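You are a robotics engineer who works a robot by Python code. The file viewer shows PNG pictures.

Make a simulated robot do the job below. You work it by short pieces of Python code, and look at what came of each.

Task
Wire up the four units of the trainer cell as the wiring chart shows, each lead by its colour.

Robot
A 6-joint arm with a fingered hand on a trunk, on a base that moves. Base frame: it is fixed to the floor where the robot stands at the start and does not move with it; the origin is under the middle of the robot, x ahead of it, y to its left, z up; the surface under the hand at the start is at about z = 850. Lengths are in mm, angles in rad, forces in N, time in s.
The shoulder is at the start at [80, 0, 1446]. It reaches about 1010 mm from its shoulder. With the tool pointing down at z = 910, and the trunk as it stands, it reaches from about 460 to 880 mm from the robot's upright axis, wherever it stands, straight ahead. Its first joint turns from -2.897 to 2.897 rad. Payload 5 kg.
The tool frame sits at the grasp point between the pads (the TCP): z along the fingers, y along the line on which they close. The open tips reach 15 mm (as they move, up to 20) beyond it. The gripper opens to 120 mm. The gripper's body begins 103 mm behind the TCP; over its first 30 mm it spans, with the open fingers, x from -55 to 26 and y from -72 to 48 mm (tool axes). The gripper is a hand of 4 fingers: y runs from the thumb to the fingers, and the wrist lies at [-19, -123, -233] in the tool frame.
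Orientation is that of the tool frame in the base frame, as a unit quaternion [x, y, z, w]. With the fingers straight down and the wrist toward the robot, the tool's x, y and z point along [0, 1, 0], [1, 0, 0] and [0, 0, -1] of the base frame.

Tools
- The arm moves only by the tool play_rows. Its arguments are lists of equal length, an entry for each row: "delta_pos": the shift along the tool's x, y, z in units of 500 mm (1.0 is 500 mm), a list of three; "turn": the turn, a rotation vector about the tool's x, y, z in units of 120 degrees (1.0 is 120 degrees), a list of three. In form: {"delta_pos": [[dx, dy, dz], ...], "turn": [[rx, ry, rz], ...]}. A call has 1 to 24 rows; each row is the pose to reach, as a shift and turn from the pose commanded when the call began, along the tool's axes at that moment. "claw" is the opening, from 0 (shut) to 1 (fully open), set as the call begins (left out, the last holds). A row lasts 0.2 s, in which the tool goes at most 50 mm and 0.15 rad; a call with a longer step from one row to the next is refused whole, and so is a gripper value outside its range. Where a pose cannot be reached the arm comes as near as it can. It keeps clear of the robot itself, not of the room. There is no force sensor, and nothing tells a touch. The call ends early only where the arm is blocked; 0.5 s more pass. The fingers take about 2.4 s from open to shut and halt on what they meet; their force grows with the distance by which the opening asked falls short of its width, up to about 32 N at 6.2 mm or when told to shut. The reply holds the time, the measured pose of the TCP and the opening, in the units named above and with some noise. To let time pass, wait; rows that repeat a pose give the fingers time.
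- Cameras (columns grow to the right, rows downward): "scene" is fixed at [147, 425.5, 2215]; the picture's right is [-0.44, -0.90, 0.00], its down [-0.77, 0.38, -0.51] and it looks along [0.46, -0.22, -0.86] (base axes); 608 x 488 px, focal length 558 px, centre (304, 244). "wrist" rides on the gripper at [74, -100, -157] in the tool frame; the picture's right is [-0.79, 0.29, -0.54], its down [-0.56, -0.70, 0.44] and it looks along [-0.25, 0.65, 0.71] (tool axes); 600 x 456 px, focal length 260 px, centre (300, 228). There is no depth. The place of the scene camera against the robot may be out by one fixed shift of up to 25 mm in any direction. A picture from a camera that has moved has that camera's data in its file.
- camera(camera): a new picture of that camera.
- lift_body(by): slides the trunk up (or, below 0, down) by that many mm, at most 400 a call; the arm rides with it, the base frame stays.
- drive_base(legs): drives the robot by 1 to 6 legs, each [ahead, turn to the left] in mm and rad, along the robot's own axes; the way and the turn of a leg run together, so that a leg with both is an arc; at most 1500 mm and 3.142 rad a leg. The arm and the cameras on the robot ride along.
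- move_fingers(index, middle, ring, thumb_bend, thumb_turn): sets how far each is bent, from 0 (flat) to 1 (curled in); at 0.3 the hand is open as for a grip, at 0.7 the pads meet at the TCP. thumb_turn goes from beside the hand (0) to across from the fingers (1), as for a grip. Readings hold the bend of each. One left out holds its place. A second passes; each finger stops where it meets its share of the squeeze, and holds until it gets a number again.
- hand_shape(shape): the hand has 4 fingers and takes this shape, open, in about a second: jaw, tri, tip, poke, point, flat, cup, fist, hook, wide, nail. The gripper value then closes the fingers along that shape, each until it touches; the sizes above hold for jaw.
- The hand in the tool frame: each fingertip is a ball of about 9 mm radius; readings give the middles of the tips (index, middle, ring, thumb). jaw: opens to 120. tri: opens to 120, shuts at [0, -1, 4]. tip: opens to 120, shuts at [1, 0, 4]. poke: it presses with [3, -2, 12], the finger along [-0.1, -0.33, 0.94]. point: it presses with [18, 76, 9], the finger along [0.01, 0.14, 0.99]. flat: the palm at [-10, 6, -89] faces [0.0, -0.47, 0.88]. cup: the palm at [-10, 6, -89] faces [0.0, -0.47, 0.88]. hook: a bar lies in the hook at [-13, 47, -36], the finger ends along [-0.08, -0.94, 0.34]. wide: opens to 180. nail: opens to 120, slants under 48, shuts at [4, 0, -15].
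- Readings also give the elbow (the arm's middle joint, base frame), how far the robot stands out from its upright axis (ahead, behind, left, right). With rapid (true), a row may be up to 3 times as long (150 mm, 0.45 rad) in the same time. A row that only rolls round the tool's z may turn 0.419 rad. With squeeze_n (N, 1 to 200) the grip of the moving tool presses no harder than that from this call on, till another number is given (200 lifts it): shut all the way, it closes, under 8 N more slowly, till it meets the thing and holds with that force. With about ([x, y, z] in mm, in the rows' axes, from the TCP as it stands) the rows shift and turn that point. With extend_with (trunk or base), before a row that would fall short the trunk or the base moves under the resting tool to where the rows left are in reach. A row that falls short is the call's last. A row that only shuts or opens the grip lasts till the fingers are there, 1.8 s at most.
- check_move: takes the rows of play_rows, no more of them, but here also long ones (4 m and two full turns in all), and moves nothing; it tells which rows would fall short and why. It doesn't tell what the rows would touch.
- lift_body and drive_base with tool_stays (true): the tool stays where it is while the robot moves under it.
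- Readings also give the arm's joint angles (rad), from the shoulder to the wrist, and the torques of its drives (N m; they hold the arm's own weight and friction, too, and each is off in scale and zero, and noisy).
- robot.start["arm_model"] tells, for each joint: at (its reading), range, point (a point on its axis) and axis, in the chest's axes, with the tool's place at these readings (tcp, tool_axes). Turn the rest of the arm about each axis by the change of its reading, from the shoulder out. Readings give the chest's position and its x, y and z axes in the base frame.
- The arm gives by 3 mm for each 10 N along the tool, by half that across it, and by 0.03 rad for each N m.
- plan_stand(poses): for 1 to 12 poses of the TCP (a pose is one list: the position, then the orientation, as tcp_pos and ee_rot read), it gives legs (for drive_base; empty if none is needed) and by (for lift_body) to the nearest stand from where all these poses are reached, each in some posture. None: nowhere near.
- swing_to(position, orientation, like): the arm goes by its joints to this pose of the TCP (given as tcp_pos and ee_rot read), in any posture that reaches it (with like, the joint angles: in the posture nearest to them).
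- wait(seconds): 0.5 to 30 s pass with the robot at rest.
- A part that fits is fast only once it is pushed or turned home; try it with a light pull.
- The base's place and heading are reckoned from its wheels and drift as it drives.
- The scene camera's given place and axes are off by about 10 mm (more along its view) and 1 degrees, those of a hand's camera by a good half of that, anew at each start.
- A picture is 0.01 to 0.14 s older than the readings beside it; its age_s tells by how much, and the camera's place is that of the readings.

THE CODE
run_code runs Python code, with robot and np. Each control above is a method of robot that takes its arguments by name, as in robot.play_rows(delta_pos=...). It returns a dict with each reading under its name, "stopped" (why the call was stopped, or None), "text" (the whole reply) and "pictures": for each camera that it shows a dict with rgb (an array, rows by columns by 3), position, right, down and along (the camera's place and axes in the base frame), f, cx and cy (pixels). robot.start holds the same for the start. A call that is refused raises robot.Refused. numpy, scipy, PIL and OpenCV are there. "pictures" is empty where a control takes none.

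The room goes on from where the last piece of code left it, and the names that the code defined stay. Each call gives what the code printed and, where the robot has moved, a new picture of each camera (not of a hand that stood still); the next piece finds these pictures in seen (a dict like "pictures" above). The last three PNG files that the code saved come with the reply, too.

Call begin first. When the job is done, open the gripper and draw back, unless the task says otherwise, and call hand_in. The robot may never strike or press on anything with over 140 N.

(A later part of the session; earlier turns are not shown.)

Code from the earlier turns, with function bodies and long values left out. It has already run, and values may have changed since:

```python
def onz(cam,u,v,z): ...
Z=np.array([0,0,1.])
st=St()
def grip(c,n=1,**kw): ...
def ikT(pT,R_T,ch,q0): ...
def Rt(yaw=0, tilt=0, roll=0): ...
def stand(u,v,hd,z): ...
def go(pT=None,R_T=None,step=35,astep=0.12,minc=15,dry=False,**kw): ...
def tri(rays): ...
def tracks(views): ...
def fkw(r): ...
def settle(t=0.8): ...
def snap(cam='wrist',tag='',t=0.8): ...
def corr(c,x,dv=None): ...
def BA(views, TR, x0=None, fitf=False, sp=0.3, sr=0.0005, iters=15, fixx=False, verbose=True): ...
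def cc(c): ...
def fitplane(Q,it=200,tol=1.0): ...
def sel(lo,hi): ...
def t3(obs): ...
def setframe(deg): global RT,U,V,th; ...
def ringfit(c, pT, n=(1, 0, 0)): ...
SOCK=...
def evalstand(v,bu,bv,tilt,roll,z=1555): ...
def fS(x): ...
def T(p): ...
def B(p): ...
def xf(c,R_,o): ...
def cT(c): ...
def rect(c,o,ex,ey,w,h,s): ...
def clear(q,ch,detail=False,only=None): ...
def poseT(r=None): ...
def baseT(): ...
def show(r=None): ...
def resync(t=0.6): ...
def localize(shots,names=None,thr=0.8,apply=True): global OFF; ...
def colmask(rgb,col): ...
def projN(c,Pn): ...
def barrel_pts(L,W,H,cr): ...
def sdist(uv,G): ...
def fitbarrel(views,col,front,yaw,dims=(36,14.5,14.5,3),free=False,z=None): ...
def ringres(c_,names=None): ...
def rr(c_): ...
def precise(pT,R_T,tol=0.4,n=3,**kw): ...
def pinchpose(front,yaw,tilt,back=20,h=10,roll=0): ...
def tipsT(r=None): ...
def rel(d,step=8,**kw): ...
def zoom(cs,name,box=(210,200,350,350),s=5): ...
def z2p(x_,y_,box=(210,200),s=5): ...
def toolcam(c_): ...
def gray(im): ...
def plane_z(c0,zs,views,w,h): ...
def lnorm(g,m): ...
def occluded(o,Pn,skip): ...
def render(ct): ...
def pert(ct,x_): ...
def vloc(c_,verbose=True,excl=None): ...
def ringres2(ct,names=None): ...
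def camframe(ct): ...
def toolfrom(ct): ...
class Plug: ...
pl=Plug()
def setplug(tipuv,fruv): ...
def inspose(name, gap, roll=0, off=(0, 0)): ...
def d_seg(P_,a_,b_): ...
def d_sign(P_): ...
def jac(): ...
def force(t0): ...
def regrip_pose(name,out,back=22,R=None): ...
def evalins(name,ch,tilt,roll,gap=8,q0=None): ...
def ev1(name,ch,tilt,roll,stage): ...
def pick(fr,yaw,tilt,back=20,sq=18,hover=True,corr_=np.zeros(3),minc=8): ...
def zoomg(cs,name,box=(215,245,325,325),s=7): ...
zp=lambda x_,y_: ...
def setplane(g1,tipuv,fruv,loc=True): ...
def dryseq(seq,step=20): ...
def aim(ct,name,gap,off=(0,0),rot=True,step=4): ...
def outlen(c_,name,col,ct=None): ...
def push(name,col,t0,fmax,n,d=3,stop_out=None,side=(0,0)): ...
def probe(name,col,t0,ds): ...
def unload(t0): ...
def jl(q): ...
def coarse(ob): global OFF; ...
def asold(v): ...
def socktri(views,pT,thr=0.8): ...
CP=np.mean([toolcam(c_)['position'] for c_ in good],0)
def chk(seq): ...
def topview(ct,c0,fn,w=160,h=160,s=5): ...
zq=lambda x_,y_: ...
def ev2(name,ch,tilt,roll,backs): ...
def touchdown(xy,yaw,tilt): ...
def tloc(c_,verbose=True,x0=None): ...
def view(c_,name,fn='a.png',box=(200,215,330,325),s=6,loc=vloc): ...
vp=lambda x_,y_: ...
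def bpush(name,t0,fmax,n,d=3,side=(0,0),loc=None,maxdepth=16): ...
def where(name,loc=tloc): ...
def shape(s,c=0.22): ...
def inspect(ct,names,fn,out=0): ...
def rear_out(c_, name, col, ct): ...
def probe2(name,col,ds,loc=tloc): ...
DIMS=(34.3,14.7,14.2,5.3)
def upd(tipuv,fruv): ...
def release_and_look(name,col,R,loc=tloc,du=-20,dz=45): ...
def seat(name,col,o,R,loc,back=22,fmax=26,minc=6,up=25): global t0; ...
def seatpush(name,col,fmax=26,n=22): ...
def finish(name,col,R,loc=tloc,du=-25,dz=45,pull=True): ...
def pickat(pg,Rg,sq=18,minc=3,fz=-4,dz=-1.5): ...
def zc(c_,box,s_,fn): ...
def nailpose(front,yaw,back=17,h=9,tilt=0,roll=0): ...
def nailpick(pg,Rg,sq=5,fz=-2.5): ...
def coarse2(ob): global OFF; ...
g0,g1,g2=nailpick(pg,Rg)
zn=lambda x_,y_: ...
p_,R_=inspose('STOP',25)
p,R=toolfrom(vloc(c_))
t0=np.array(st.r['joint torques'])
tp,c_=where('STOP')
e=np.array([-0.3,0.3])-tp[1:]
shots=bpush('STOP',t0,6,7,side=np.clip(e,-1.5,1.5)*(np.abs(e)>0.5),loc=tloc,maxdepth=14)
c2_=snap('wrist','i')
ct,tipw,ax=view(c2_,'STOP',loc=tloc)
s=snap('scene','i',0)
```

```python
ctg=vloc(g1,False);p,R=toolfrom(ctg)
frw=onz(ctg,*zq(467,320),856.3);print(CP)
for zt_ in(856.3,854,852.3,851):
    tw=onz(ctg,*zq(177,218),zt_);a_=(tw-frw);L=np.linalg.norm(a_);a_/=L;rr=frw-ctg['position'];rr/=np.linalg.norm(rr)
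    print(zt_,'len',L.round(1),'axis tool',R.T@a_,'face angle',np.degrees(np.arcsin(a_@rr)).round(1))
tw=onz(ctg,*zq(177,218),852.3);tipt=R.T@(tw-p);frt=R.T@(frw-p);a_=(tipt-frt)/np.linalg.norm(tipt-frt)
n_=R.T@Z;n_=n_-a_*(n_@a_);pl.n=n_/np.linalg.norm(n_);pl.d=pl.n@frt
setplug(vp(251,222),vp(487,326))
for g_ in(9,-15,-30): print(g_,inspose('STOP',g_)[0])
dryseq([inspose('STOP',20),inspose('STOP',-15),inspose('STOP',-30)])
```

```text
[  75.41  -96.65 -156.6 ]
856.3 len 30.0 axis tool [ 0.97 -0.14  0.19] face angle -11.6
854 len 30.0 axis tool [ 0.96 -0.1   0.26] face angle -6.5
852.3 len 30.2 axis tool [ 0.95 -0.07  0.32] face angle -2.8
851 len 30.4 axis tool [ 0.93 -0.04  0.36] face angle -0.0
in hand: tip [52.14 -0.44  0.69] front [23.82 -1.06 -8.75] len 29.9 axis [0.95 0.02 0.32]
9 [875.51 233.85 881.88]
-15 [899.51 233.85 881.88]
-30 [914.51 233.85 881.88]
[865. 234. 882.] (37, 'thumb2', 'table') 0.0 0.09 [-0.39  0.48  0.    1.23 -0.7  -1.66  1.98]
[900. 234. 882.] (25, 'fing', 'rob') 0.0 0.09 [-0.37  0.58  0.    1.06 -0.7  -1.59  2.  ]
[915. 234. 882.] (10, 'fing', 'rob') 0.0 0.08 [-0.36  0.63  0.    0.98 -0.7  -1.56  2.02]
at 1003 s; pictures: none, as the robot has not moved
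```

```python
resync();p_,R_=inspose('STOP',18);precise(p_,R_,step=5,astep=0.04,tol=0.8,n=1,minc=8)
c_=snap('wrist','i');ct,tipw,ax=view(c_,'STOP',loc=tloc)
aim(ct,'STOP',9,off=(0,0.4));settle(0.6);rel([5,0,0],step=2);settle(0.6);t0=np.array(st.r['joint torques'])
tp,c_=where('STOP')
e=np.array([0,0.4])-tp[1:]
shots=bpush('STOP',t0,4.5,10,d=2,side=np.clip(e,-1.5,1.5)*(np.abs(e)>0.5),loc=tloc,maxdepth=14)
zoomg([c_,shots[-1]],'b.png',(215,225,325,325),7)
```

```text
tloc planes 1 rms 0.08 dpos [ 0.26 -1.61  0.61] drot [ 0.92  0.14 -0.03]
tip - socket [-18.41   0.52   0.96] axis deg yaw,pitch [ 0.15 -0.14] rings 
aim: shift [ 9.44 -0.4  -0.68] turn deg [ 0.   -0.14 -0.15]
tip [-5.22 -0.26  0.76] F [ 0.31 -0.54  0.02]
tip [-2.87  0.19  0.47] lag [-1.11  0.92  0.27] F [-0.76 -0.15  0.99] q4 1.141 [4.8, 11.8, -14.9] [3.3, -16.8, -17.0]
tip [-0.91  0.15  0.03] lag [-1.82  0.75  0.27] F [-0.24 -0.46  1.48] q4 1.131 [4.8, 11.8, -14.9] [3.3, -16.8, -17.0]
tip [ 1.2   0.62 -0.3 ] lag [-0.17  1.64  0.07] F [ 0.34 -0.02  0.72] q4 1.119 [4.8, 11.8, -14.9] [3.3, -16.8, -17.0]
tip [3.41 0.04 0.54] lag [1.46 1.4  0.47] F [ 1.19  0.38 -0.06] q4 1.112 [4.8, 11.8, -14.9] [3.3, -16.8, -17.0]
tip [5.47 0.22 0.28] lag [-0.68  0.21 -0.33] F [0.44 0.52 0.8 ] q4 1.1 [4.8, 11.8, -14.9] [4.3, -16.9, -17.9]
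tip [ 7.   -0.21  0.08] lag [-1.68  0.61  0.27] F [ 0.35 -0.05  0.59] q4 1.093 [4.8, 11.8, -14.9] [4.3, -16.9, -17.9]
tip [ 8.5  -0.13 -0.  ] lag [-0.78  0.83 -1.23] F [0.91 0.55 0.33] q4 1.084 [4.8, 11.8, -14.9] [4.3, -16.9, -17.9]
tip [10.92  0.1  -0.19] lag [-1.17  0.71 -0.13] F [1.72 0.27 0.44] q4 1.07 [4.8, 11.8, -14.9] [4.3, -16.9, -17.9]
tip [12.84 -0.29  0.76] lag [0.68 1.04 0.67] F [2.72 1.11 0.43] q4 1.061 [4.8, 11.8, -14.9] [2.7, -16.6, -17.2]
tip [14.69  0.13  0.72] lag [-1.47  0.35  0.77] F [ 4.2  -0.68  0.36] q4 1.052 [4.8, 11.8, -14.9] [3.2, -15.8, -18.2]
at 1024 s; pictures: scene, wrist, a.png, b.png
```

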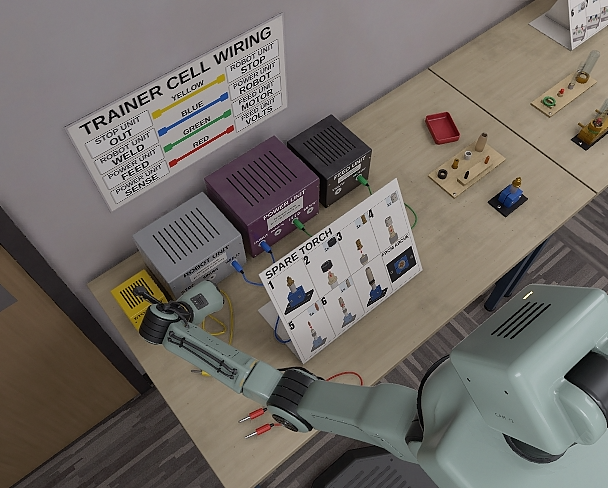

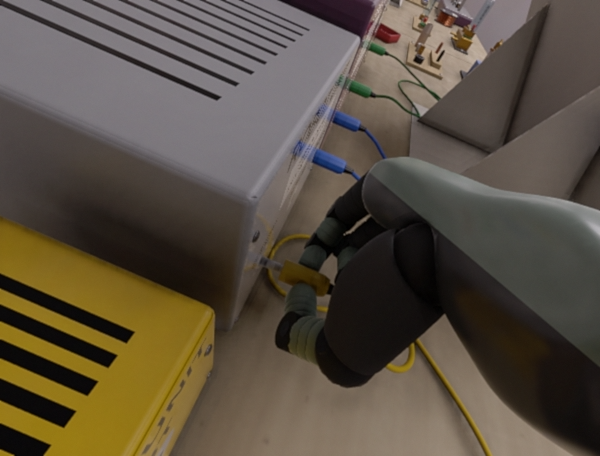

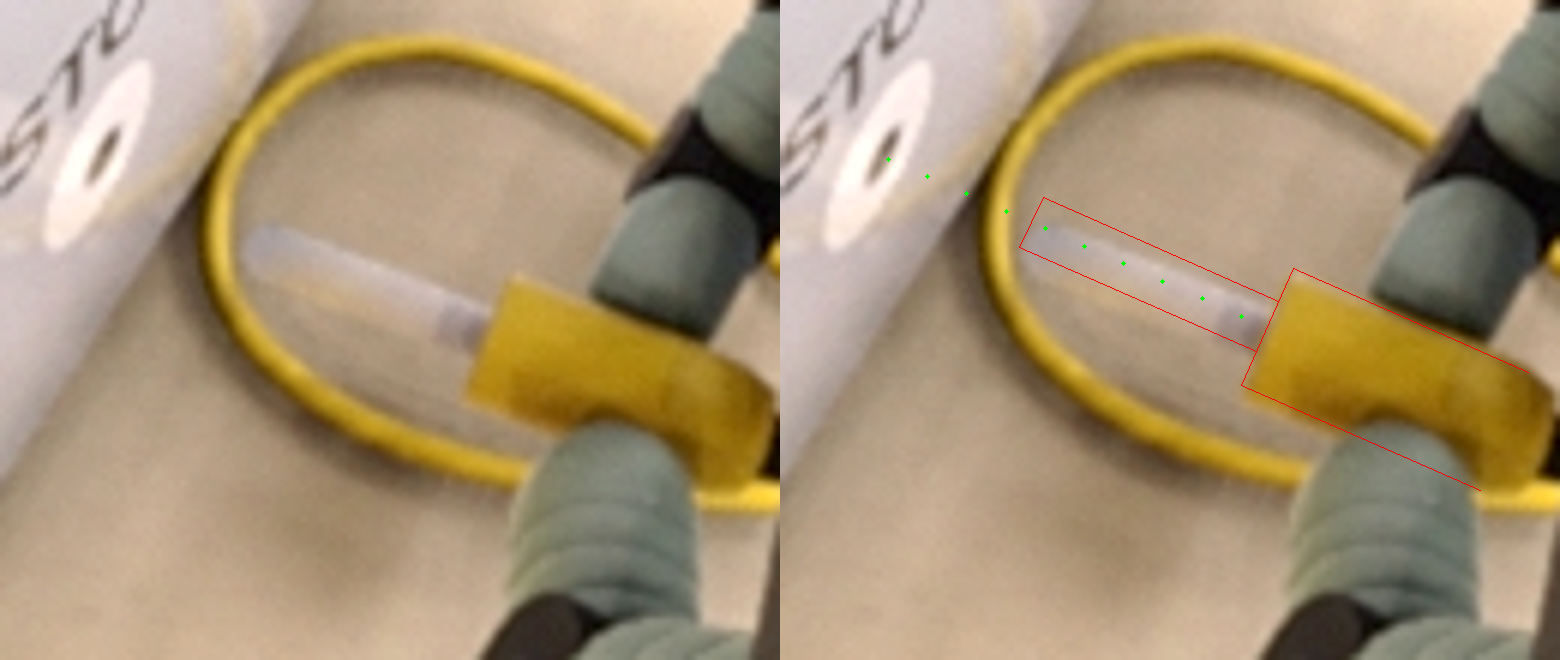

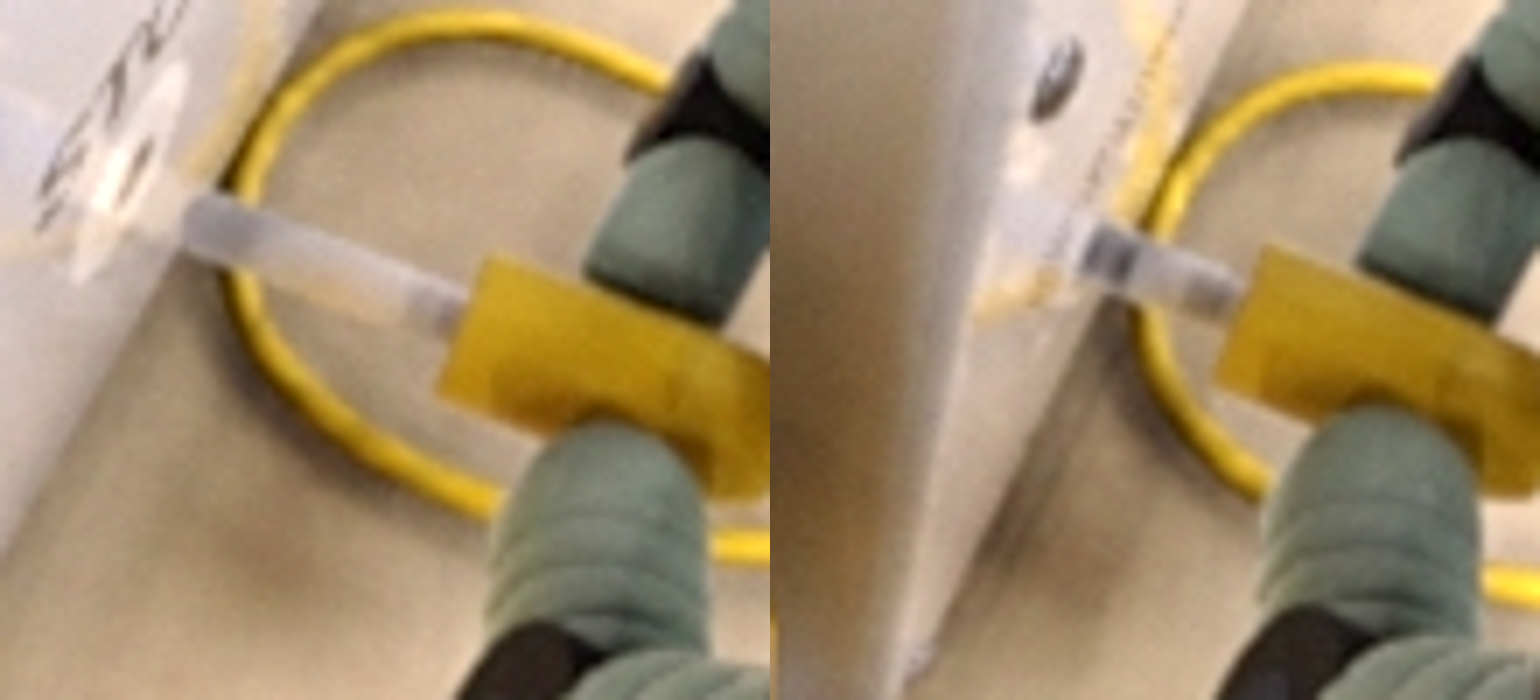

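```python
grip(0.0,2,squeeze_n=30);settle(0.5);print(st.r['grip_width'],st.r['fingertips'],force(t0))
shots=bpush('STOP',t0,17,9,d=2.5,loc=tloc,maxdepth=31)
zoomg([shots[len(shots)//2],shots[-1]],'b.png',(215,225,325,325),7)
```

```text
8.7 [[5.1, 12.1, -14.2], [-11.1, -2.3, -69.9], [-32.8, -4.2, -77.9], [4.1, -15.1, -17.2]] [1.78 0.71 0.09]
tip [17.07 -0.08  0.22] lag [-2.18  0.6  -1.43] F [2.57 0.78 1.08] q4 1.038 [4.6, 12.1, -15.1] [2.4, -14.4, -16.8]
tip [18.34 -0.45  0.21] lag [-1.64  1.   -0.43] F [8.12 0.97 0.22] q4 1.026 [6.4, 12.7, -14.0] [2.4, -14.4, -16.8]
tip [19.06 -0.56  0.37] lag [-4.43  2.08  0.67] F [12.98 -0.43 -0.89] q4 1.019 [5.7, 12.2, -13.6] [2.4, -14.4, -16.8]
tip [21.09  0.2   0.01] lag [-4.76  0.71  0.27] F [12.23  0.09 -0.87] q4 1.009 [5.1, 12.2, -14.6] [2.4, -14.4, -16.8]
tip [21.93  0.34  0.01] lag [-5.47  1.47 -0.03] F [14.32  0.54 -0.89] q4 1.002 [5.1, 12.2, -14.6] [2.4, -14.4, -16.8]
tip [26.96  0.39  0.05] lag [-4.11  0.88 -0.33] F [10.69 -0.05  0.74] q4 0.979 [5.1, 12.2, -14.6] [3.7, -14.7, -17.1]
tip [29.16  0.47  0.25] lag [-4.47  1.36  1.07] F [11.91 -0.37  1.8 ] q4 0.965 [5.1, 12.2, -14.6] [3.7, -14.7, -17.1]
tip [31.11  0.42 -0.43] lag [-5.05  0.76 -1.23] F [11.37  0.21  0.43] q4 0.949 [5.1, 12.2, -14.6] [3.7, -14.7, -17.1]
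at 1035 s; pictures: scene, wrist, b.png
```

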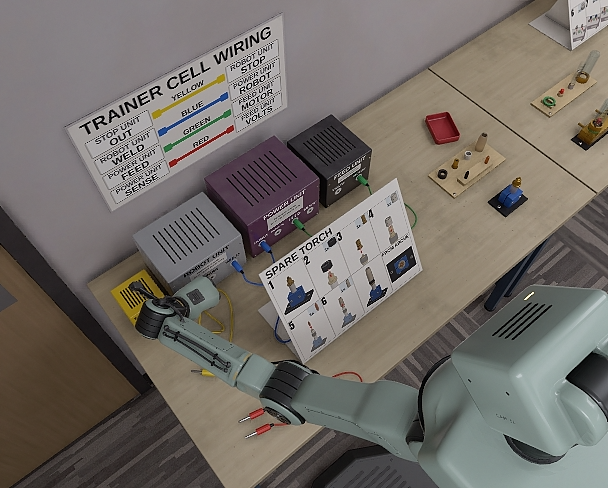

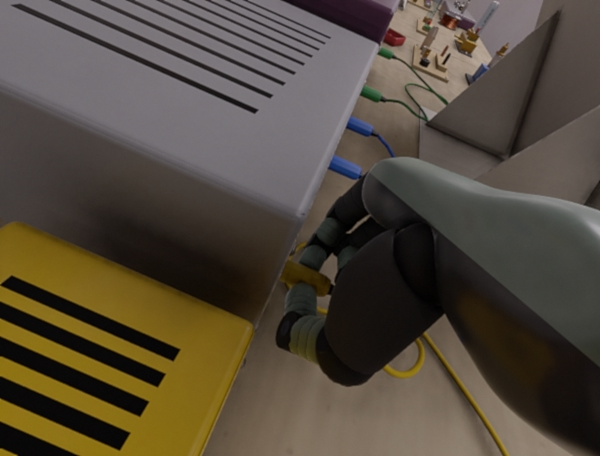

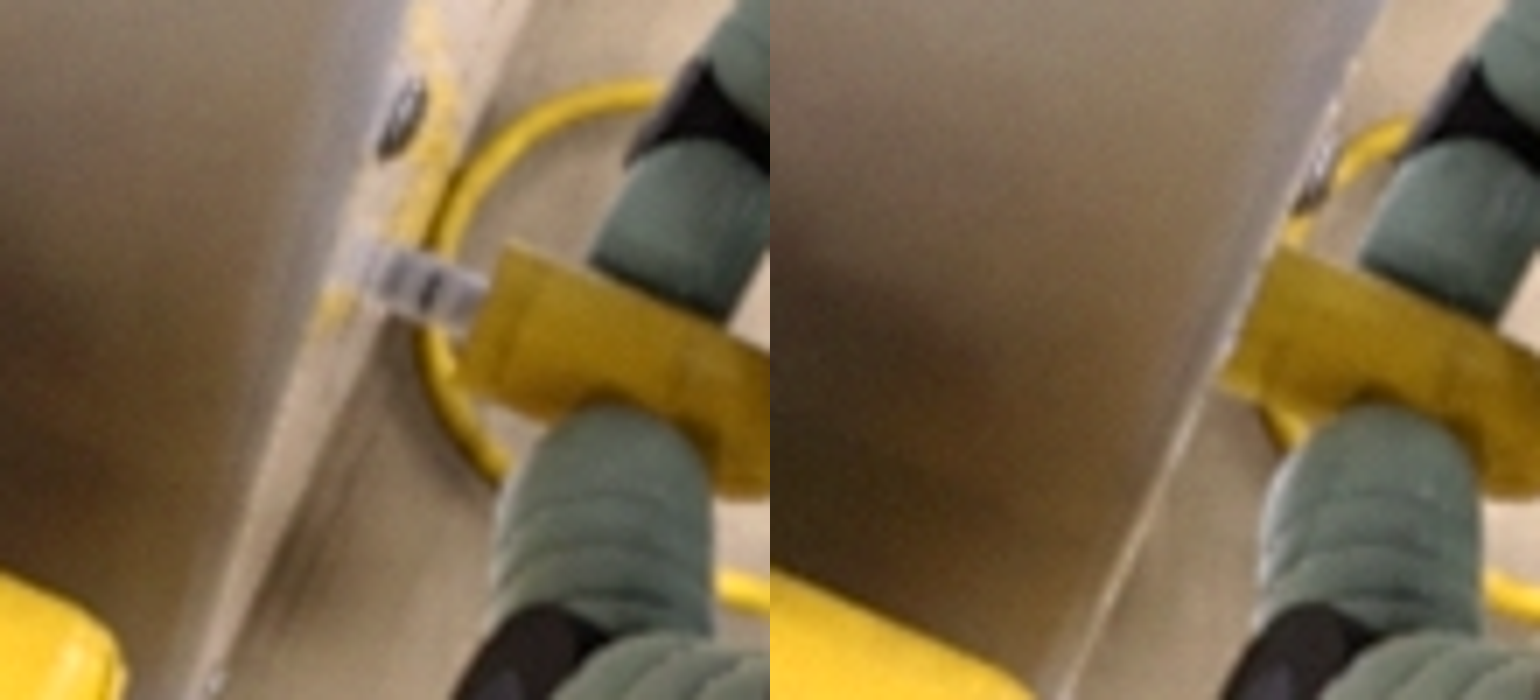

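```python
shots=bpush('STOP',t0,19,6,d=1.5,loc=tloc,maxdepth=36)
zoomg([shots[0],shots[-1]],'b.png',(215,225,325,325),7)
```

```text
tip [31.82  0.36 -0.31] lag [-6.13  1.29 -0.83] F [13.82  0.36 -0.65] q4 0.942 [5.1, 12.2, -14.6] [3.5, -15.3, -17.8]
tip [32.13  0.34 -0.28] lag [-7.32  1.32 -0.83] F [18.43  0.03 -1.37] q4 0.937 [5.1, 12.2, -14.6] [3.5, -15.3, -17.8]
tip [32.38  0.27 -0.28] lag [-8.62  1.28 -0.83] F [20.5  -0.93 -1.24] q4 0.934 [5.1, 12.2, -14.6] [3.5, -15.3, -17.8]
at 1038 s; pictures: scene, wrist, b.png
```

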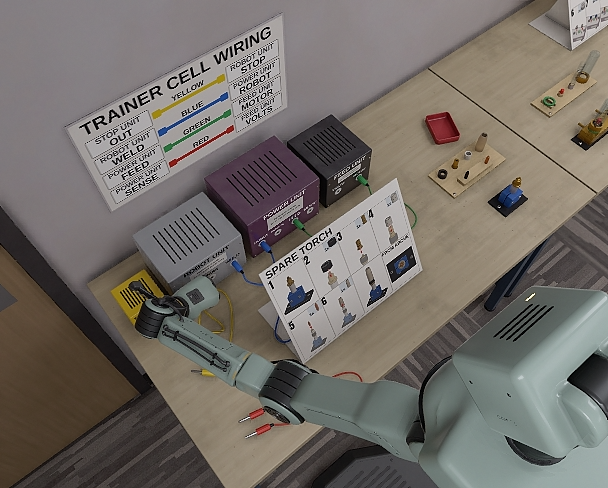

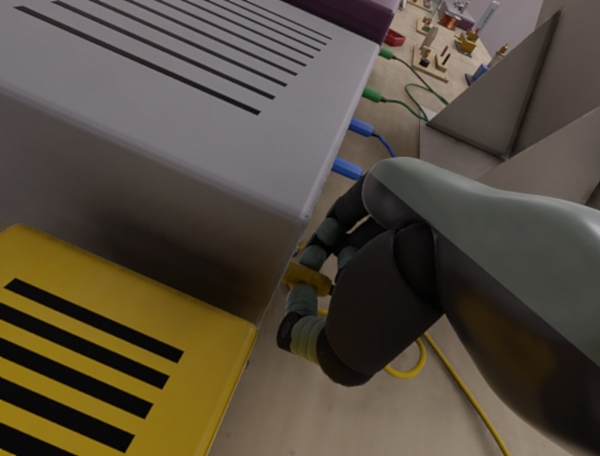

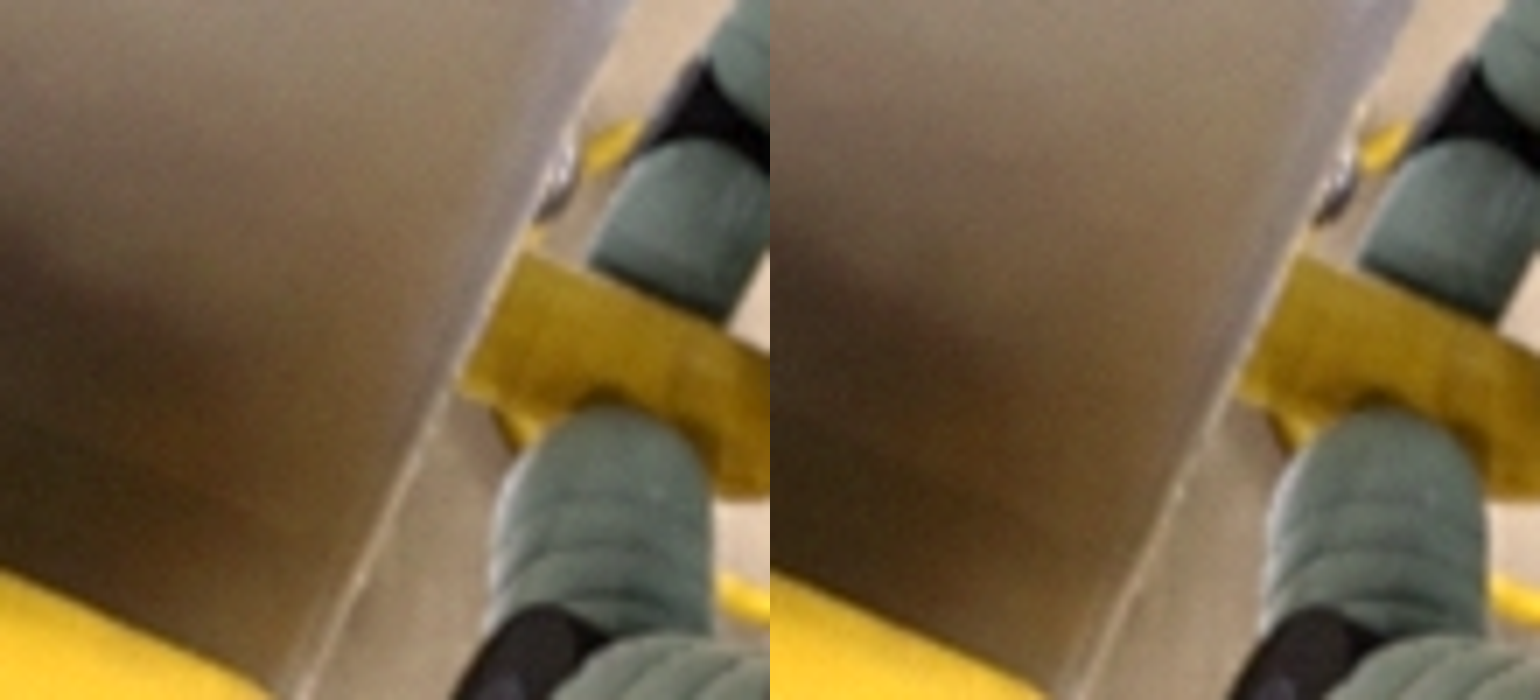

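```python
a,ct=finish('STOP','yellow',Rt(0,15,0))
```

```text
light pull [-4.91  2.8   3.13] moved -0.6
tloc planes 3 rms 0.37 dpos [ 0.08 -1.35  0.68] drot [ 2.97 -0.83  0.39]
rear -0.04999999999999716
at 1049 s; pictures: scene, wrist, a.png
```

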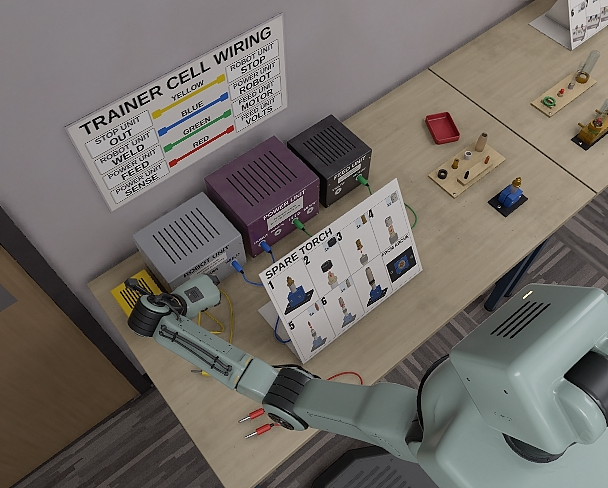

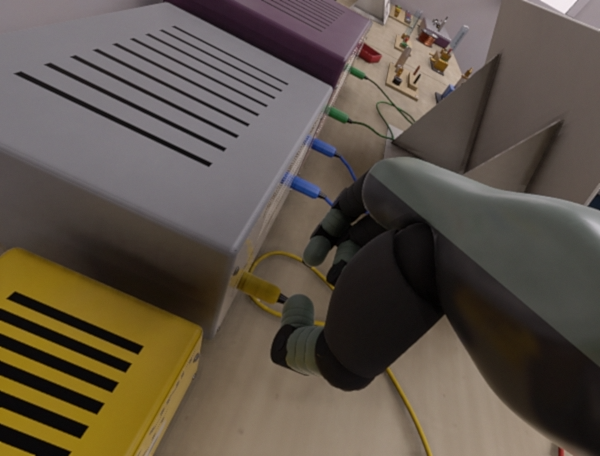

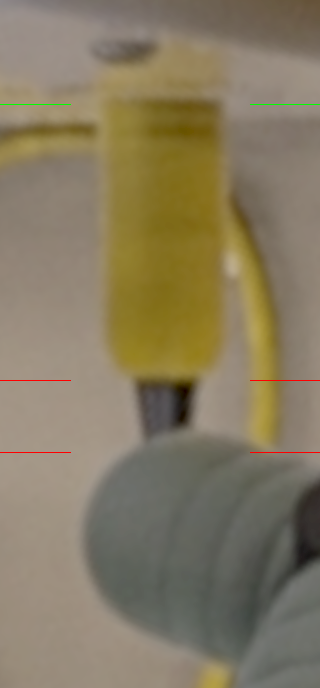

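```python
seq=[([850,260,975],Rt(10,12,0)),([740,290,960],Rt(45,10,0)),([700,285,925],Rt(52,10,0))]
dryseq(seq)
for p_,R_ in seq: go(p_,R_,step=18,astep=0.1,minc=10)
w=snap('wrist','y');ct=cT(w);tv=topview(ct,[760,300],'b.png',240,240,4)
```

```text
[850 260 975] (42, 'fing', 'rob') 0.0 0.08 [-0.43  0.52  0.    1.44 -0.71 -1.87  1.64]
[740 290 960] (80, 'fing', 'rob') 0.0 0.09 [-0.5   0.17  0.    1.96 -0.58 -1.73  1.14]
[700 285 925] (81, 'thumb2', 'table') 0.0 0.05 [-0.51  0.02  0.    2.03 -0.53 -1.61  1.09]
at 1054 s; pictures: scene, wrist, b.png
```

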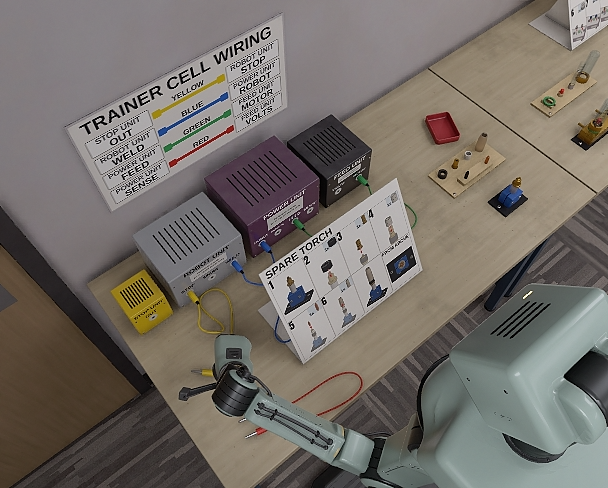

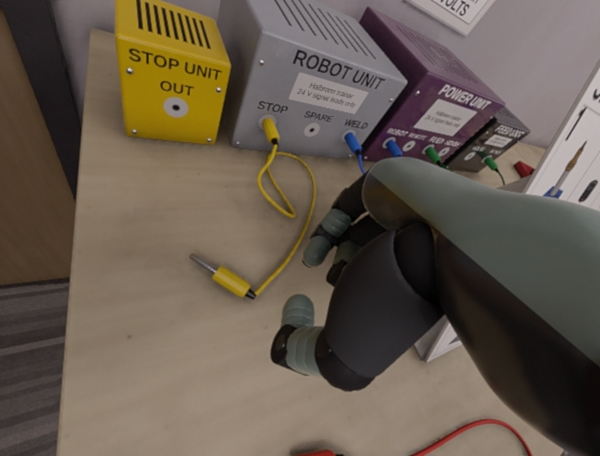

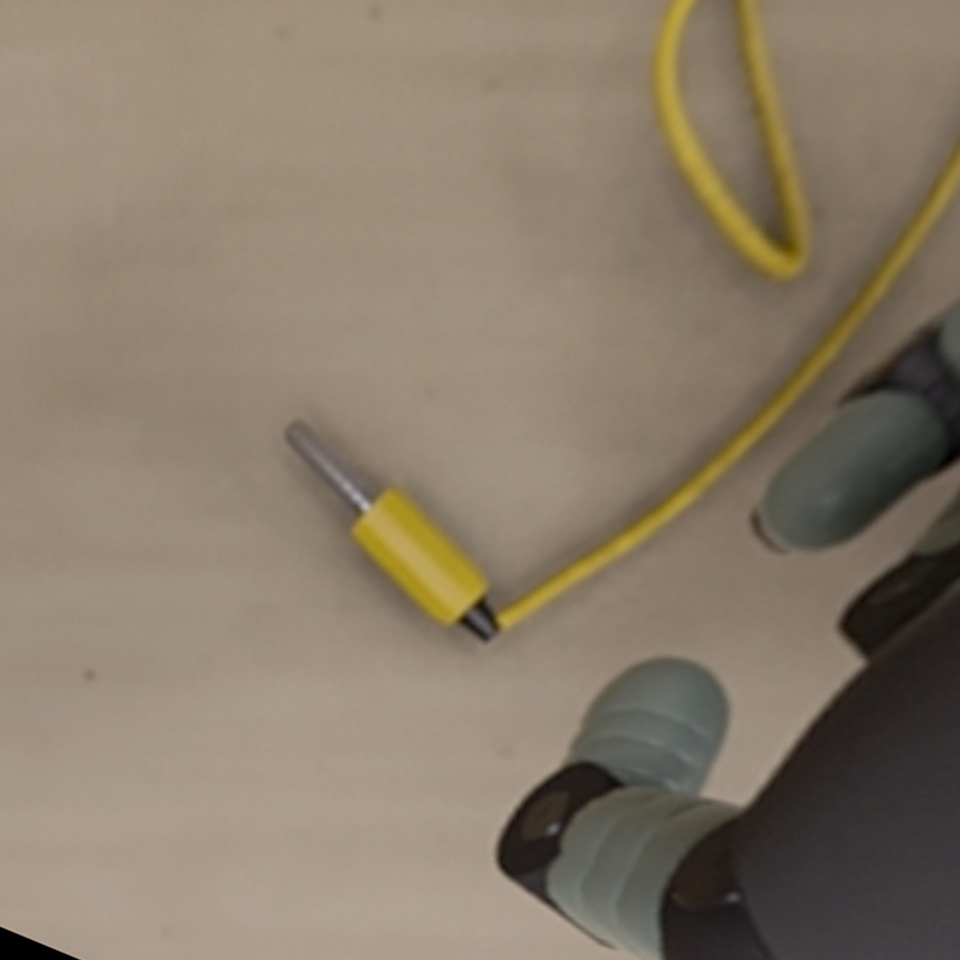

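```python
localize([w],thr=.75,names=['OUT','SPARE','REMOTE']);ct=cT(w)
fr,yaw,_=fitbarrel([ct],'yellow',[753.3,327,856.3],43,dims=DIMS,z=856.3);print(fr,yaw)
pg,Rg=nailpose(fr,yaw,back=19.5,tilt=15)
dryseq([(pg+[0,0,40],Rg),(pg,Rg)])
resync();go(pg+[0,0,40],Rg,step=12,minc=5)
g0,g1,g2=nailpick(pg,Rg);grip(0.0,3,squeeze_n=22);g3=snap('wrist','g3');print(st.r['grip_width'],st.r['fingertips'])
zoomg([g0,g1],'a.png',(215,225,325,325),7);zoomg([g2,g3],'b.png',(215,225,325,325),7)
```

```text
loc n 2 ['OUT', 'SPARE'] shift [0.16 1.21 0.42] deg 0.17 rms px 0.06
loc n 2 ['OUT', 'SPARE'] shift [-0.22  0.02  0.18] deg 0.06 rms px 0.03
[752.14 326.7  856.3 ] 44.59195191950502
[739. 313. 883.] (38, 'thumb2', 'table') 0.0 0.07 [-0.54  0.08  0.    1.81 -0.57 -1.49  1.35]
[739. 313. 843.] (-2, 'thumb2', 'table') 0.0 0.05 [-0.54  0.07  0.    1.71 -0.58 -1.39  1.41]
[-0.58 -0.06  4.04] [ 1.26  0.67 -0.96] [0. 0. 0. 0. 0. 0.]
[-0.5   0.33  2.74] [-0.33 -0.13  0.19] [0. 0. 0. 0. 0. 0.]
[0.03 0.42 2.54] [ 1.2   0.73 -1.6 ] [0. 0. 0. 0. 0. 0.]
[-0.67  0.47  0.74] [-0.05  0.27 -0.07] [0. 0. 0. 0. 0. 0.]
[-0.65  1.08 -1.46] [ 1.33  0.47 -0.58] [0. 0. 0. 0. 0. 0.]
[-0.59  1.37 -1.46] [ 2.39  0.6  -5.18] [0. 0. 0. 0. 0. 0.]
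11.9 [[5.5, 12.7, -15.3], [-12.4, -3.7, -65.4], [-32.3, -7.3, -73.7], [2.3, -18.3, -16.2]] [ 1.21 -0.91 -3.78]
10.2 [[5.3, 13.7, -14.1], [-11.6, -3.8, -63.4], [-32.5, -6.3, -72.0], [2.3, -18.3, -16.2]]
8.4 [[4.9, 12.8, -13.6], [-11.9, -2.4, -69.0], [-32.6, -4.5, -77.6], [3.3, -17.0, -16.5]]
at 1073 s; pictures: scene, wrist, a.png, b.png
```

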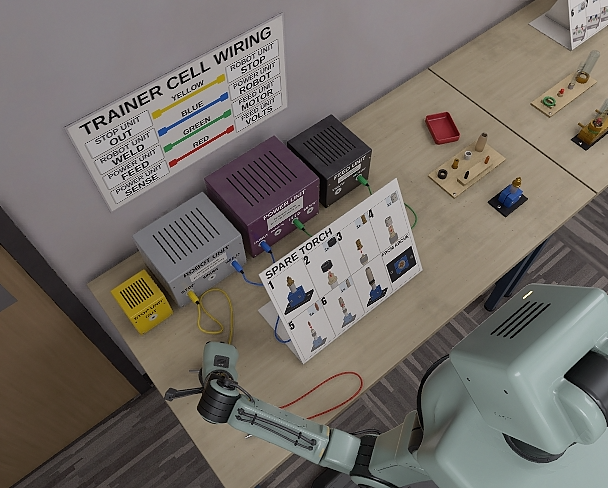

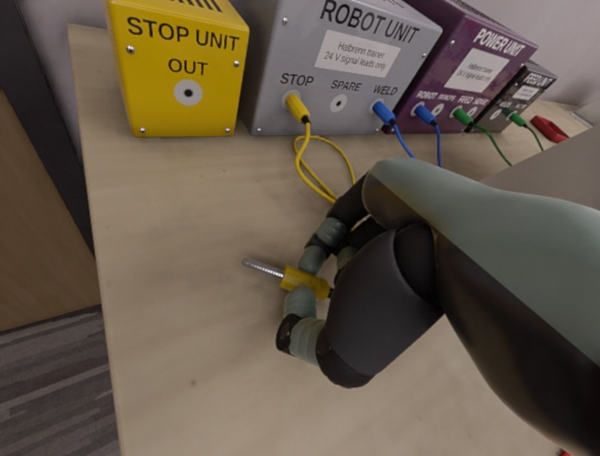

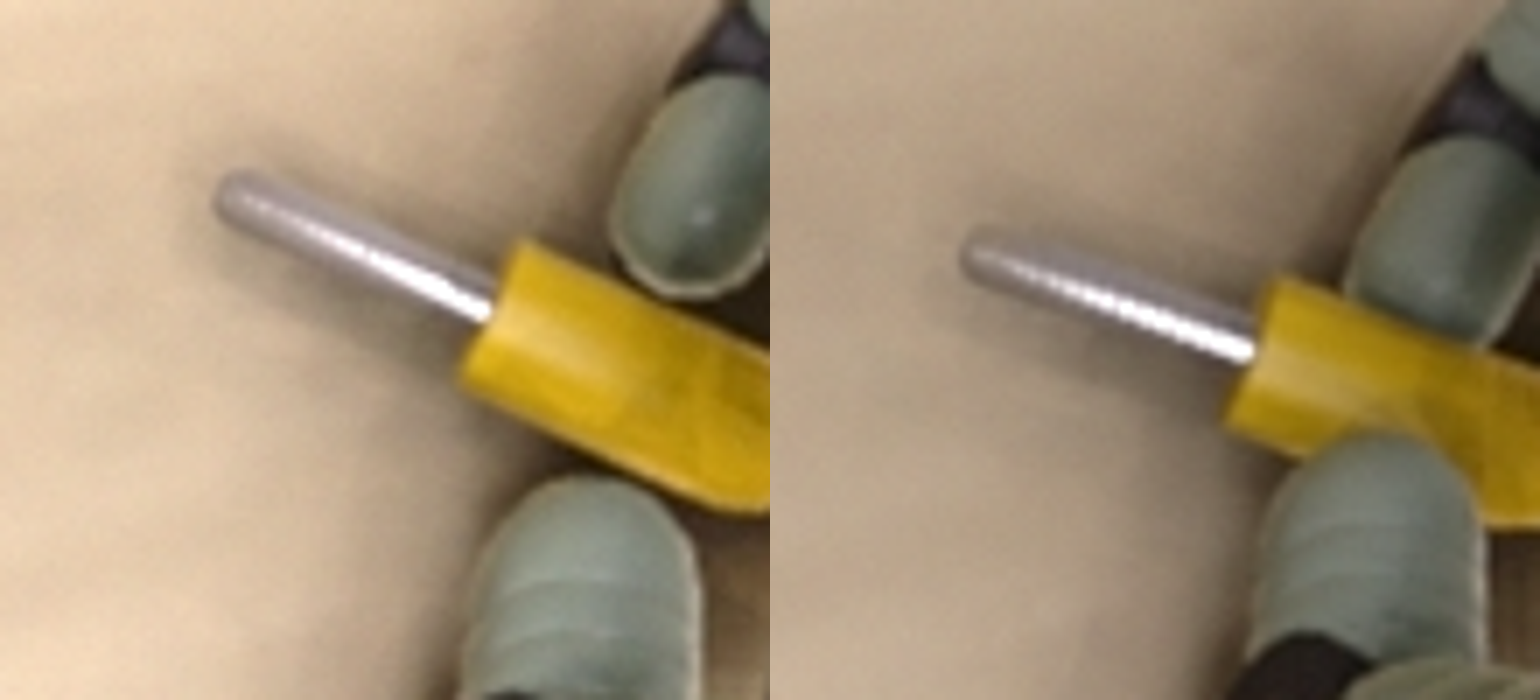

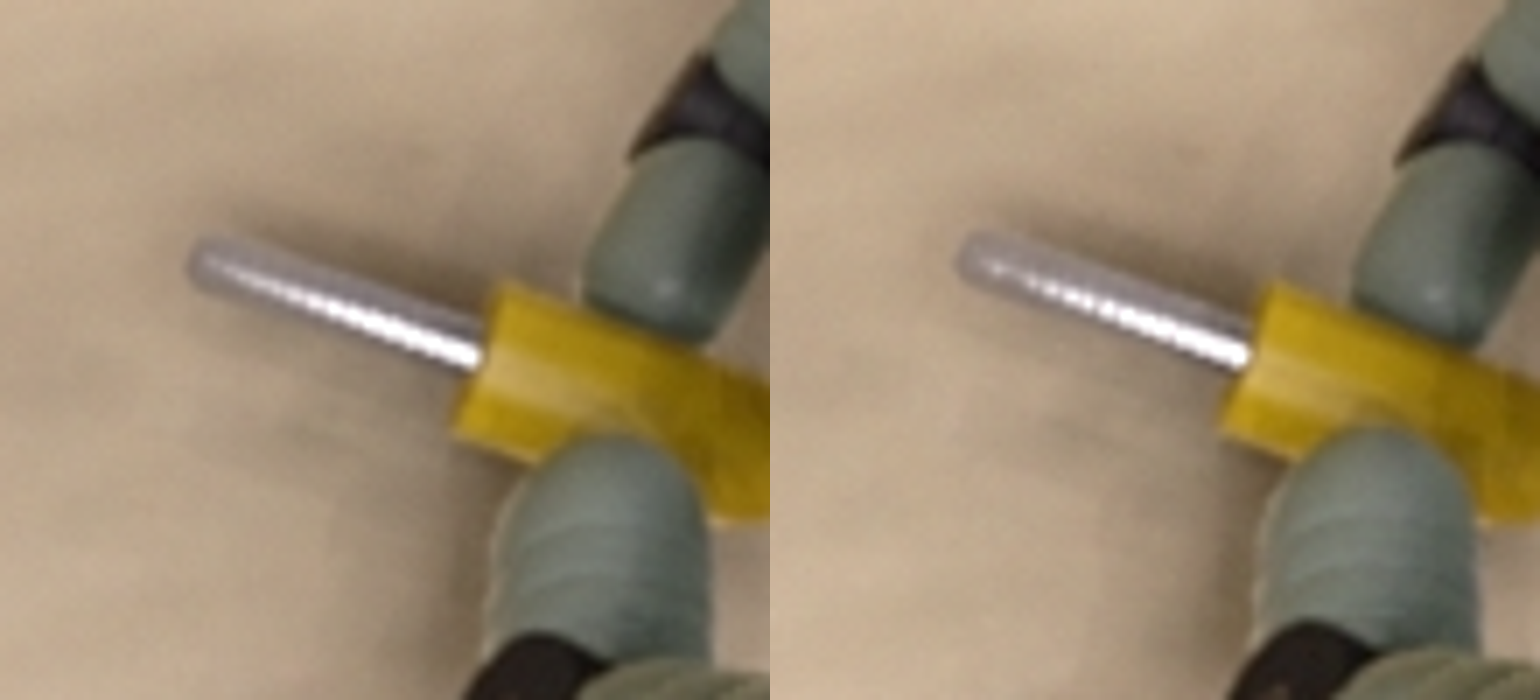

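```python
def facechk(g,tipuv,fruv,loc=vloc):
    ctg=loc(g,False) if loc else cT(g);p,R=toolfrom(ctg);frw=onz(ctg,*fruv,856.3)
    for zt_ in(858,856.3,854,852.3):
        tw=onz(ctg,*tipuv,zt_);a_=(tw-frw);L=np.linalg.norm(a_);a_/=L;rr=frw-ctg['position'];rr/=np.linalg.norm(rr)
        print(zt_,'len',L.round(1),'axis tool',R.T@a_,'yaw',np.degrees(np.arctan2(a_[1],a_[0])).round(1),'face angle',np.degrees(np.arcsin(a_@rr)).round(1))
facechk(g0,zq(215,188),zq(493,312));facechk(g1,zq(190,248),zq(484,352))
setplane(g1,zq(190,248),zq(484,352));setplug(zq(185,250),zq(480,357))
p_,R_=inspose('OUT',22)
seq=[([770,330,900],Rt(25,15,0)),([820,345,895],R_),(p_,R_)]
dryseq(seq+[inspose('OUT',-15),inspose('OUT',-32)])
```

```text
858 len 30.5 axis tool [ 0.98 -0.04  0.21] yaw 47.4 face angle -8.4
856.3 len 30.6 axis tool [ 0.97 -0.01  0.26] yaw 45.4 face angle -4.6
854 len 31.0 axis tool [0.94 0.04 0.33] yaw 42.8 face angle 0.4
852.3 len 31.4 axis tool [0.92 0.07 0.38] yaw 40.8 face angle 4.0
858 len 30.6 axis tool [ 0.97 -0.13  0.2 ] yaw 52.3 face angle -11.1
856.3 len 30.6 axis tool [ 0.96 -0.1   0.26] yaw 50.5 face angle -7.5
854 len 30.8 axis tool [ 0.94 -0.05  0.33] yaw 48.0 face angle -2.5
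852.3 len 31.1 axis tool [ 0.92 -0.02  0.38] yaw 46.1 face angle 1.1
vloc {'stopF': 25, 'robF': 80, 'powF': 35, 'feedF': 17} med px 0.16 dpos [-0.16 -1.06  0.75] drot [1.76 0.89 3.49]
in hand: tip [49.2  -6.23  0.12] front [19.8  -3.23 -7.83] len 30.6 axis [ 0.96 -0.1   0.26]
in hand: tip [49.52 -6.66  0.2 ] front [19.98 -3.93 -7.78] len 30.7 axis [ 0.96 -0.09  0.26]
[770 330 900] (29, 'thumb2', 'table') 0.0 0.08 [-0.6   0.28  0.    1.61 -0.69 -1.71  1.66]
[820 345 895] (50, 'thumb2', 'table') 0.0 0.12 [-0.59  0.62  0.    1.04 -0.67 -1.86  2.21]
[864. 342. 885.] (40, 'thumb2', 'table') 0.0 0.11 [-0.55  0.76  0.    0.75 -0.66 -1.72  2.27]
[901. 342. 885.] (21, 'thumb', 'stop') 0.7 0.38 [-0.52  1.02  0.    0.21 -0.66 -1.48  2.42]
[918. 342. 885.] (12, 'thumb', 'stop') 11.0 0.02 [-0.51  1.03  0.    0.21 -0.66 -1.45  2.4 ]
at 1073 s; pictures: none, as the robot has not moved
```

```python
b_=baseT()
for chz in(1435,1380,1340):
  for rl in(0,10,20):
    ch=stand(*b_[0],b_[1],chz);q=np.array([-0.5,0.7,0,0.9,-0.6,-1.7,2.2]);o=[]
    for g_ in(25,-34):
        q,e=ikT(*inspose('OUT',g_,rl),ch,q);o.append((q[[3,5,6]].round(2).tolist(),round(e,1),clear(q,ch)))
    print(chz,rl,o)
```

```text
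1435 0 [([0.74, -1.71, 2.28], np.float64(0.0), (40, 'thumb2', 'table')), ([0.21, -1.45, 2.41], np.float64(14.8), (12, 'thumb', 'stop'))]
1435 10 [([0.96, -1.72, 2.21], np.float64(0.0), (36, 'fing', 'table')), ([0.44, -1.48, 2.3], np.float64(0.0), (2, 'thumb', 'stop'))]
1435 20 [([1.11, -1.71, 2.17], np.float64(0.0), (31, 'fing', 'table')), ([0.73, -1.53, 2.2], np.float64(0.0), (2, 'thumb', 'stop'))]
1380 0 [([0.94, -1.86, 2.16], np.float64(0.0), (40, 'thumb2', 'table')), ([0.38, -1.61, 2.31], np.float64(0.0), (2, 'thumb', 'stop'))]
1380 10 [([1.11, -1.86, 2.13], np.float64(0.0), (36, 'fing', 'table')), ([0.74, -1.68, 2.19], np.float64(0.0), (2, 'thumb', 'stop'))]
1380 20 [([1.24, -1.85, 2.12], np.float64(0.0), (31, 'fing', 'table')), ([0.92, -1.69, 2.14], np.float64(0.0), (2, 'thumb', 'stop'))]
1340 0 [([1.05, -1.94, 2.09], np.float64(0.0), (40, 'thumb2', 'table')), ([0.63, -1.75, 2.19], np.float64(0.0), (2, 'thumb', 'stop'))]
1340 10 [([1.2, -1.94, 2.07], np.float64(0.0), (36, 'fing', 'table')), ([0.86, -1.78, 2.12], np.float64(0.0), (2, 'thumb', 'stop'))]
1340 20 [([1.31, -1.94, 2.08], np.float64(0.0), (31, 'fing', 'table')), ([1.01, -1.79, 2.1], np.float64(0.0), (2, 'thumb', 'stop'))]
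at 1073 s; pictures: none, as the robot has not moved
```

```python
robot.lift_body(by=-35,tool_stays=True);resync()
p_,R_=inspose('OUT',22,15)
seq=[([770,330,900],Rt(25,15,5)),([820,345,895],R_)]
for a_,b_ in seq: go(a_,b_,step=9,astep=0.05,minc=8)
precise(p_,R_,step=8,tol=0.8,n=1,minc=8)
c_=snap('wrist','i');ct,tipw,ax=view(c_,'OUT',loc=tloc);p,R=toolfrom(vloc(c_));print('by faces',R@pl.tip+p-SOCK['OUT'],st.r['fingertips'])
```

```text
tloc planes 1 rms 0.11 dpos [ 0.58 -0.63  2.16] drot [-0.36  0.19  1.35]
tip - socket [-22.88   0.64   0.64] axis deg yaw,pitch [ 0.02 -0.19] rings 
vloc {'stopF': 12, 'robF': 30, 'stopT': 231} med px 9.3 dpos [ 0.56 -0.9   2.21] drot [-0.1   0.36  4.84]
by faces [-22.77   0.45   0.68] [[4.9, 12.8, -13.6], [-11.1, -1.1, -70.1], [-32.6, -4.5, -77.6], [3.8, -16.3, -16.3]]
at 1083 s; pictures: scene, wrist, a.png
```

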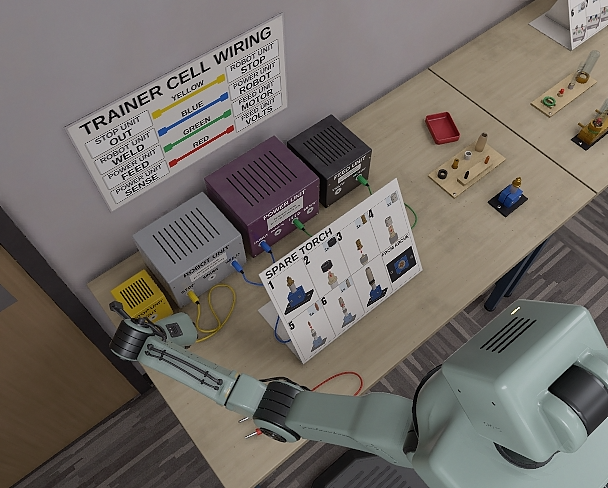

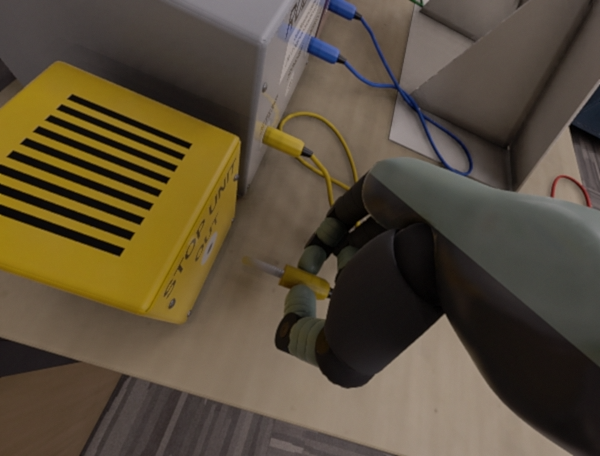

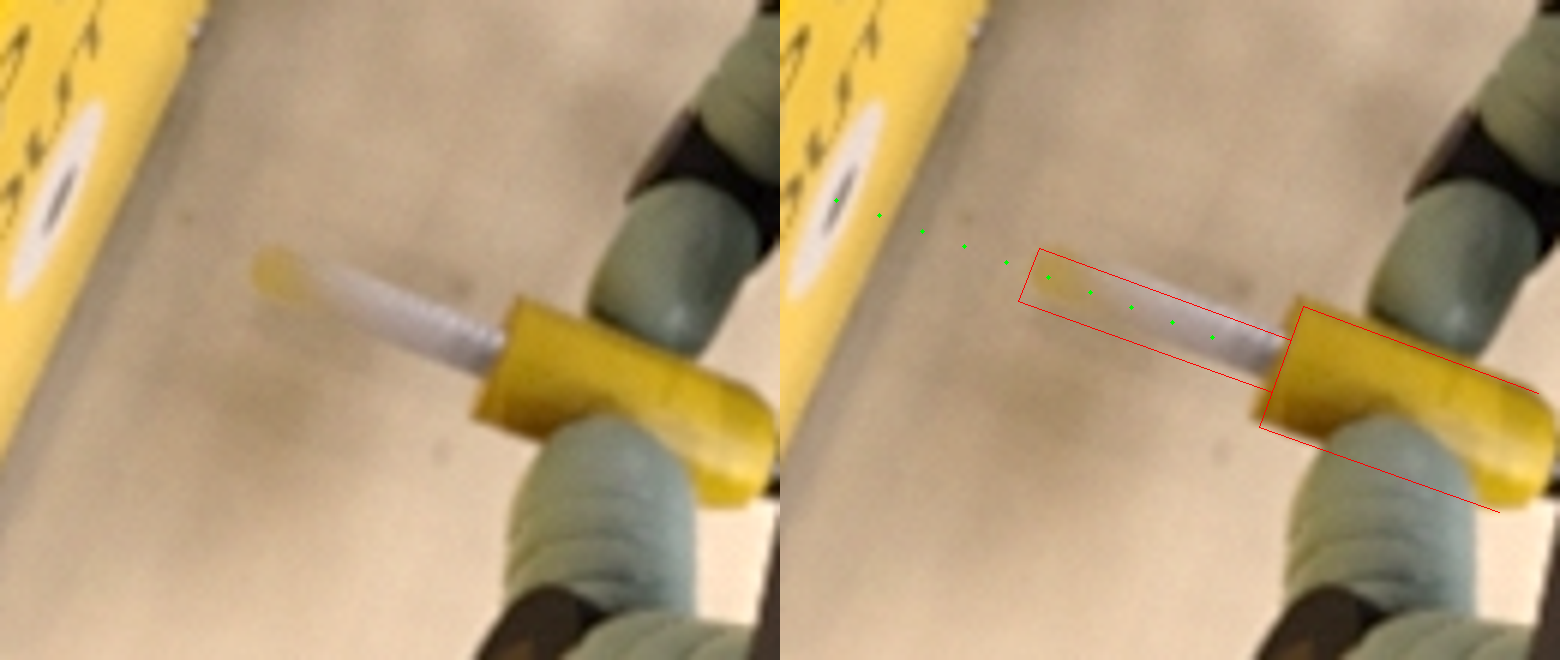

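```python
setplug(vp(251,265),vp(497,358))
aim(ct,'OUT',9,off=(0,0.4));settle(0.6);rel([5,0,0],step=2);settle(0.6);t0=np.array(st.r['joint torques'])
tp,c_=where('OUT')
e=np.array([0,0.4])-tp[1:]
shots=bpush('OUT',t0,4.5,10,d=2,side=np.clip(e,-1.5,1.5)*(np.abs(e)>0.5),loc=tloc,maxdepth=14)
zoomg([c_,shots[-1]],'b.png',(215,225,325,325),7)
```

```text
in hand: tip [49.78 -5.44  0.27] front [20.77 -3.21 -7.57] len 30.1 axis [ 0.96 -0.07  0.26]
aim: shift [13.78 -0.12 -0.26] turn deg [ 0.   -0.41  0.79]
tip [-4.19 -1.77 -0.36] F [ 0.86 -0.44 -0.51]
tip [-2.3   0.5   0.84] lag [-0.93  0.02  0.32] F [ 0.88  0.18 -0.38] q4 1.044 [4.9, 12.8, -13.6] [3.8, -16.3, -16.3]
tip [-0.74  0.77  0.65] lag [-0.41 -0.1  -0.88] F [-0.11  0.33 -0.21] q4 1.035 [4.9, 12.8, -13.6] [3.8, -16.3, -16.3]
tip [1.62 0.51 0.21] lag [-0.25 -0.04 -0.18] F [0.09 0.01 0.53] q4 1.021 [4.9, 12.8, -13.6] [2.8, -16.9, -17.5]
tip [3.92 0.3  1.09] lag [ 2.16 -0.97 -0.78] F [ 0.39 -0.3   0.07] q4 1.011 [4.9, 12.8, -13.6] [2.8, -16.9, -17.5]
tip [5.83 0.12 0.74] lag [ 0.3  -0.28 -0.98] F [0.17 0.13 0.32] q4 0.998 [4.9, 12.8, -13.6] [2.8, -16.9, -17.5]
tip [7.28 0.33 1.48] lag [-0.14 -1.63 -0.58] F [-0.12  1.2   1.12] q4 0.991 [4.9, 12.8, -13.6] [2.8, -16.9, -17.5]
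tip [9.38 0.47 0.98] lag [ 0.46  0.07 -0.08] F [0.49 1.14 0.81] q4 0.977 [4.9, 12.8, -13.6] [2.8, -16.9, -17.5]
tip [10.97  0.42  1.33] lag [-0.24  0.41 -1.38] F [3.38 0.42 0.04] q4 0.969 [4.9, 12.8, -13.6] [3.9, -15.7, -16.9]
tip [12.26  0.28  1.02] lag [ 0.08 -0.69 -0.38] F [5.15 0.34 0.07] q4 0.956 [4.9, 12.8, -13.6] [3.2, -16.2, -18.5]
at 1098 s; pictures: scene, wrist, b.png
```

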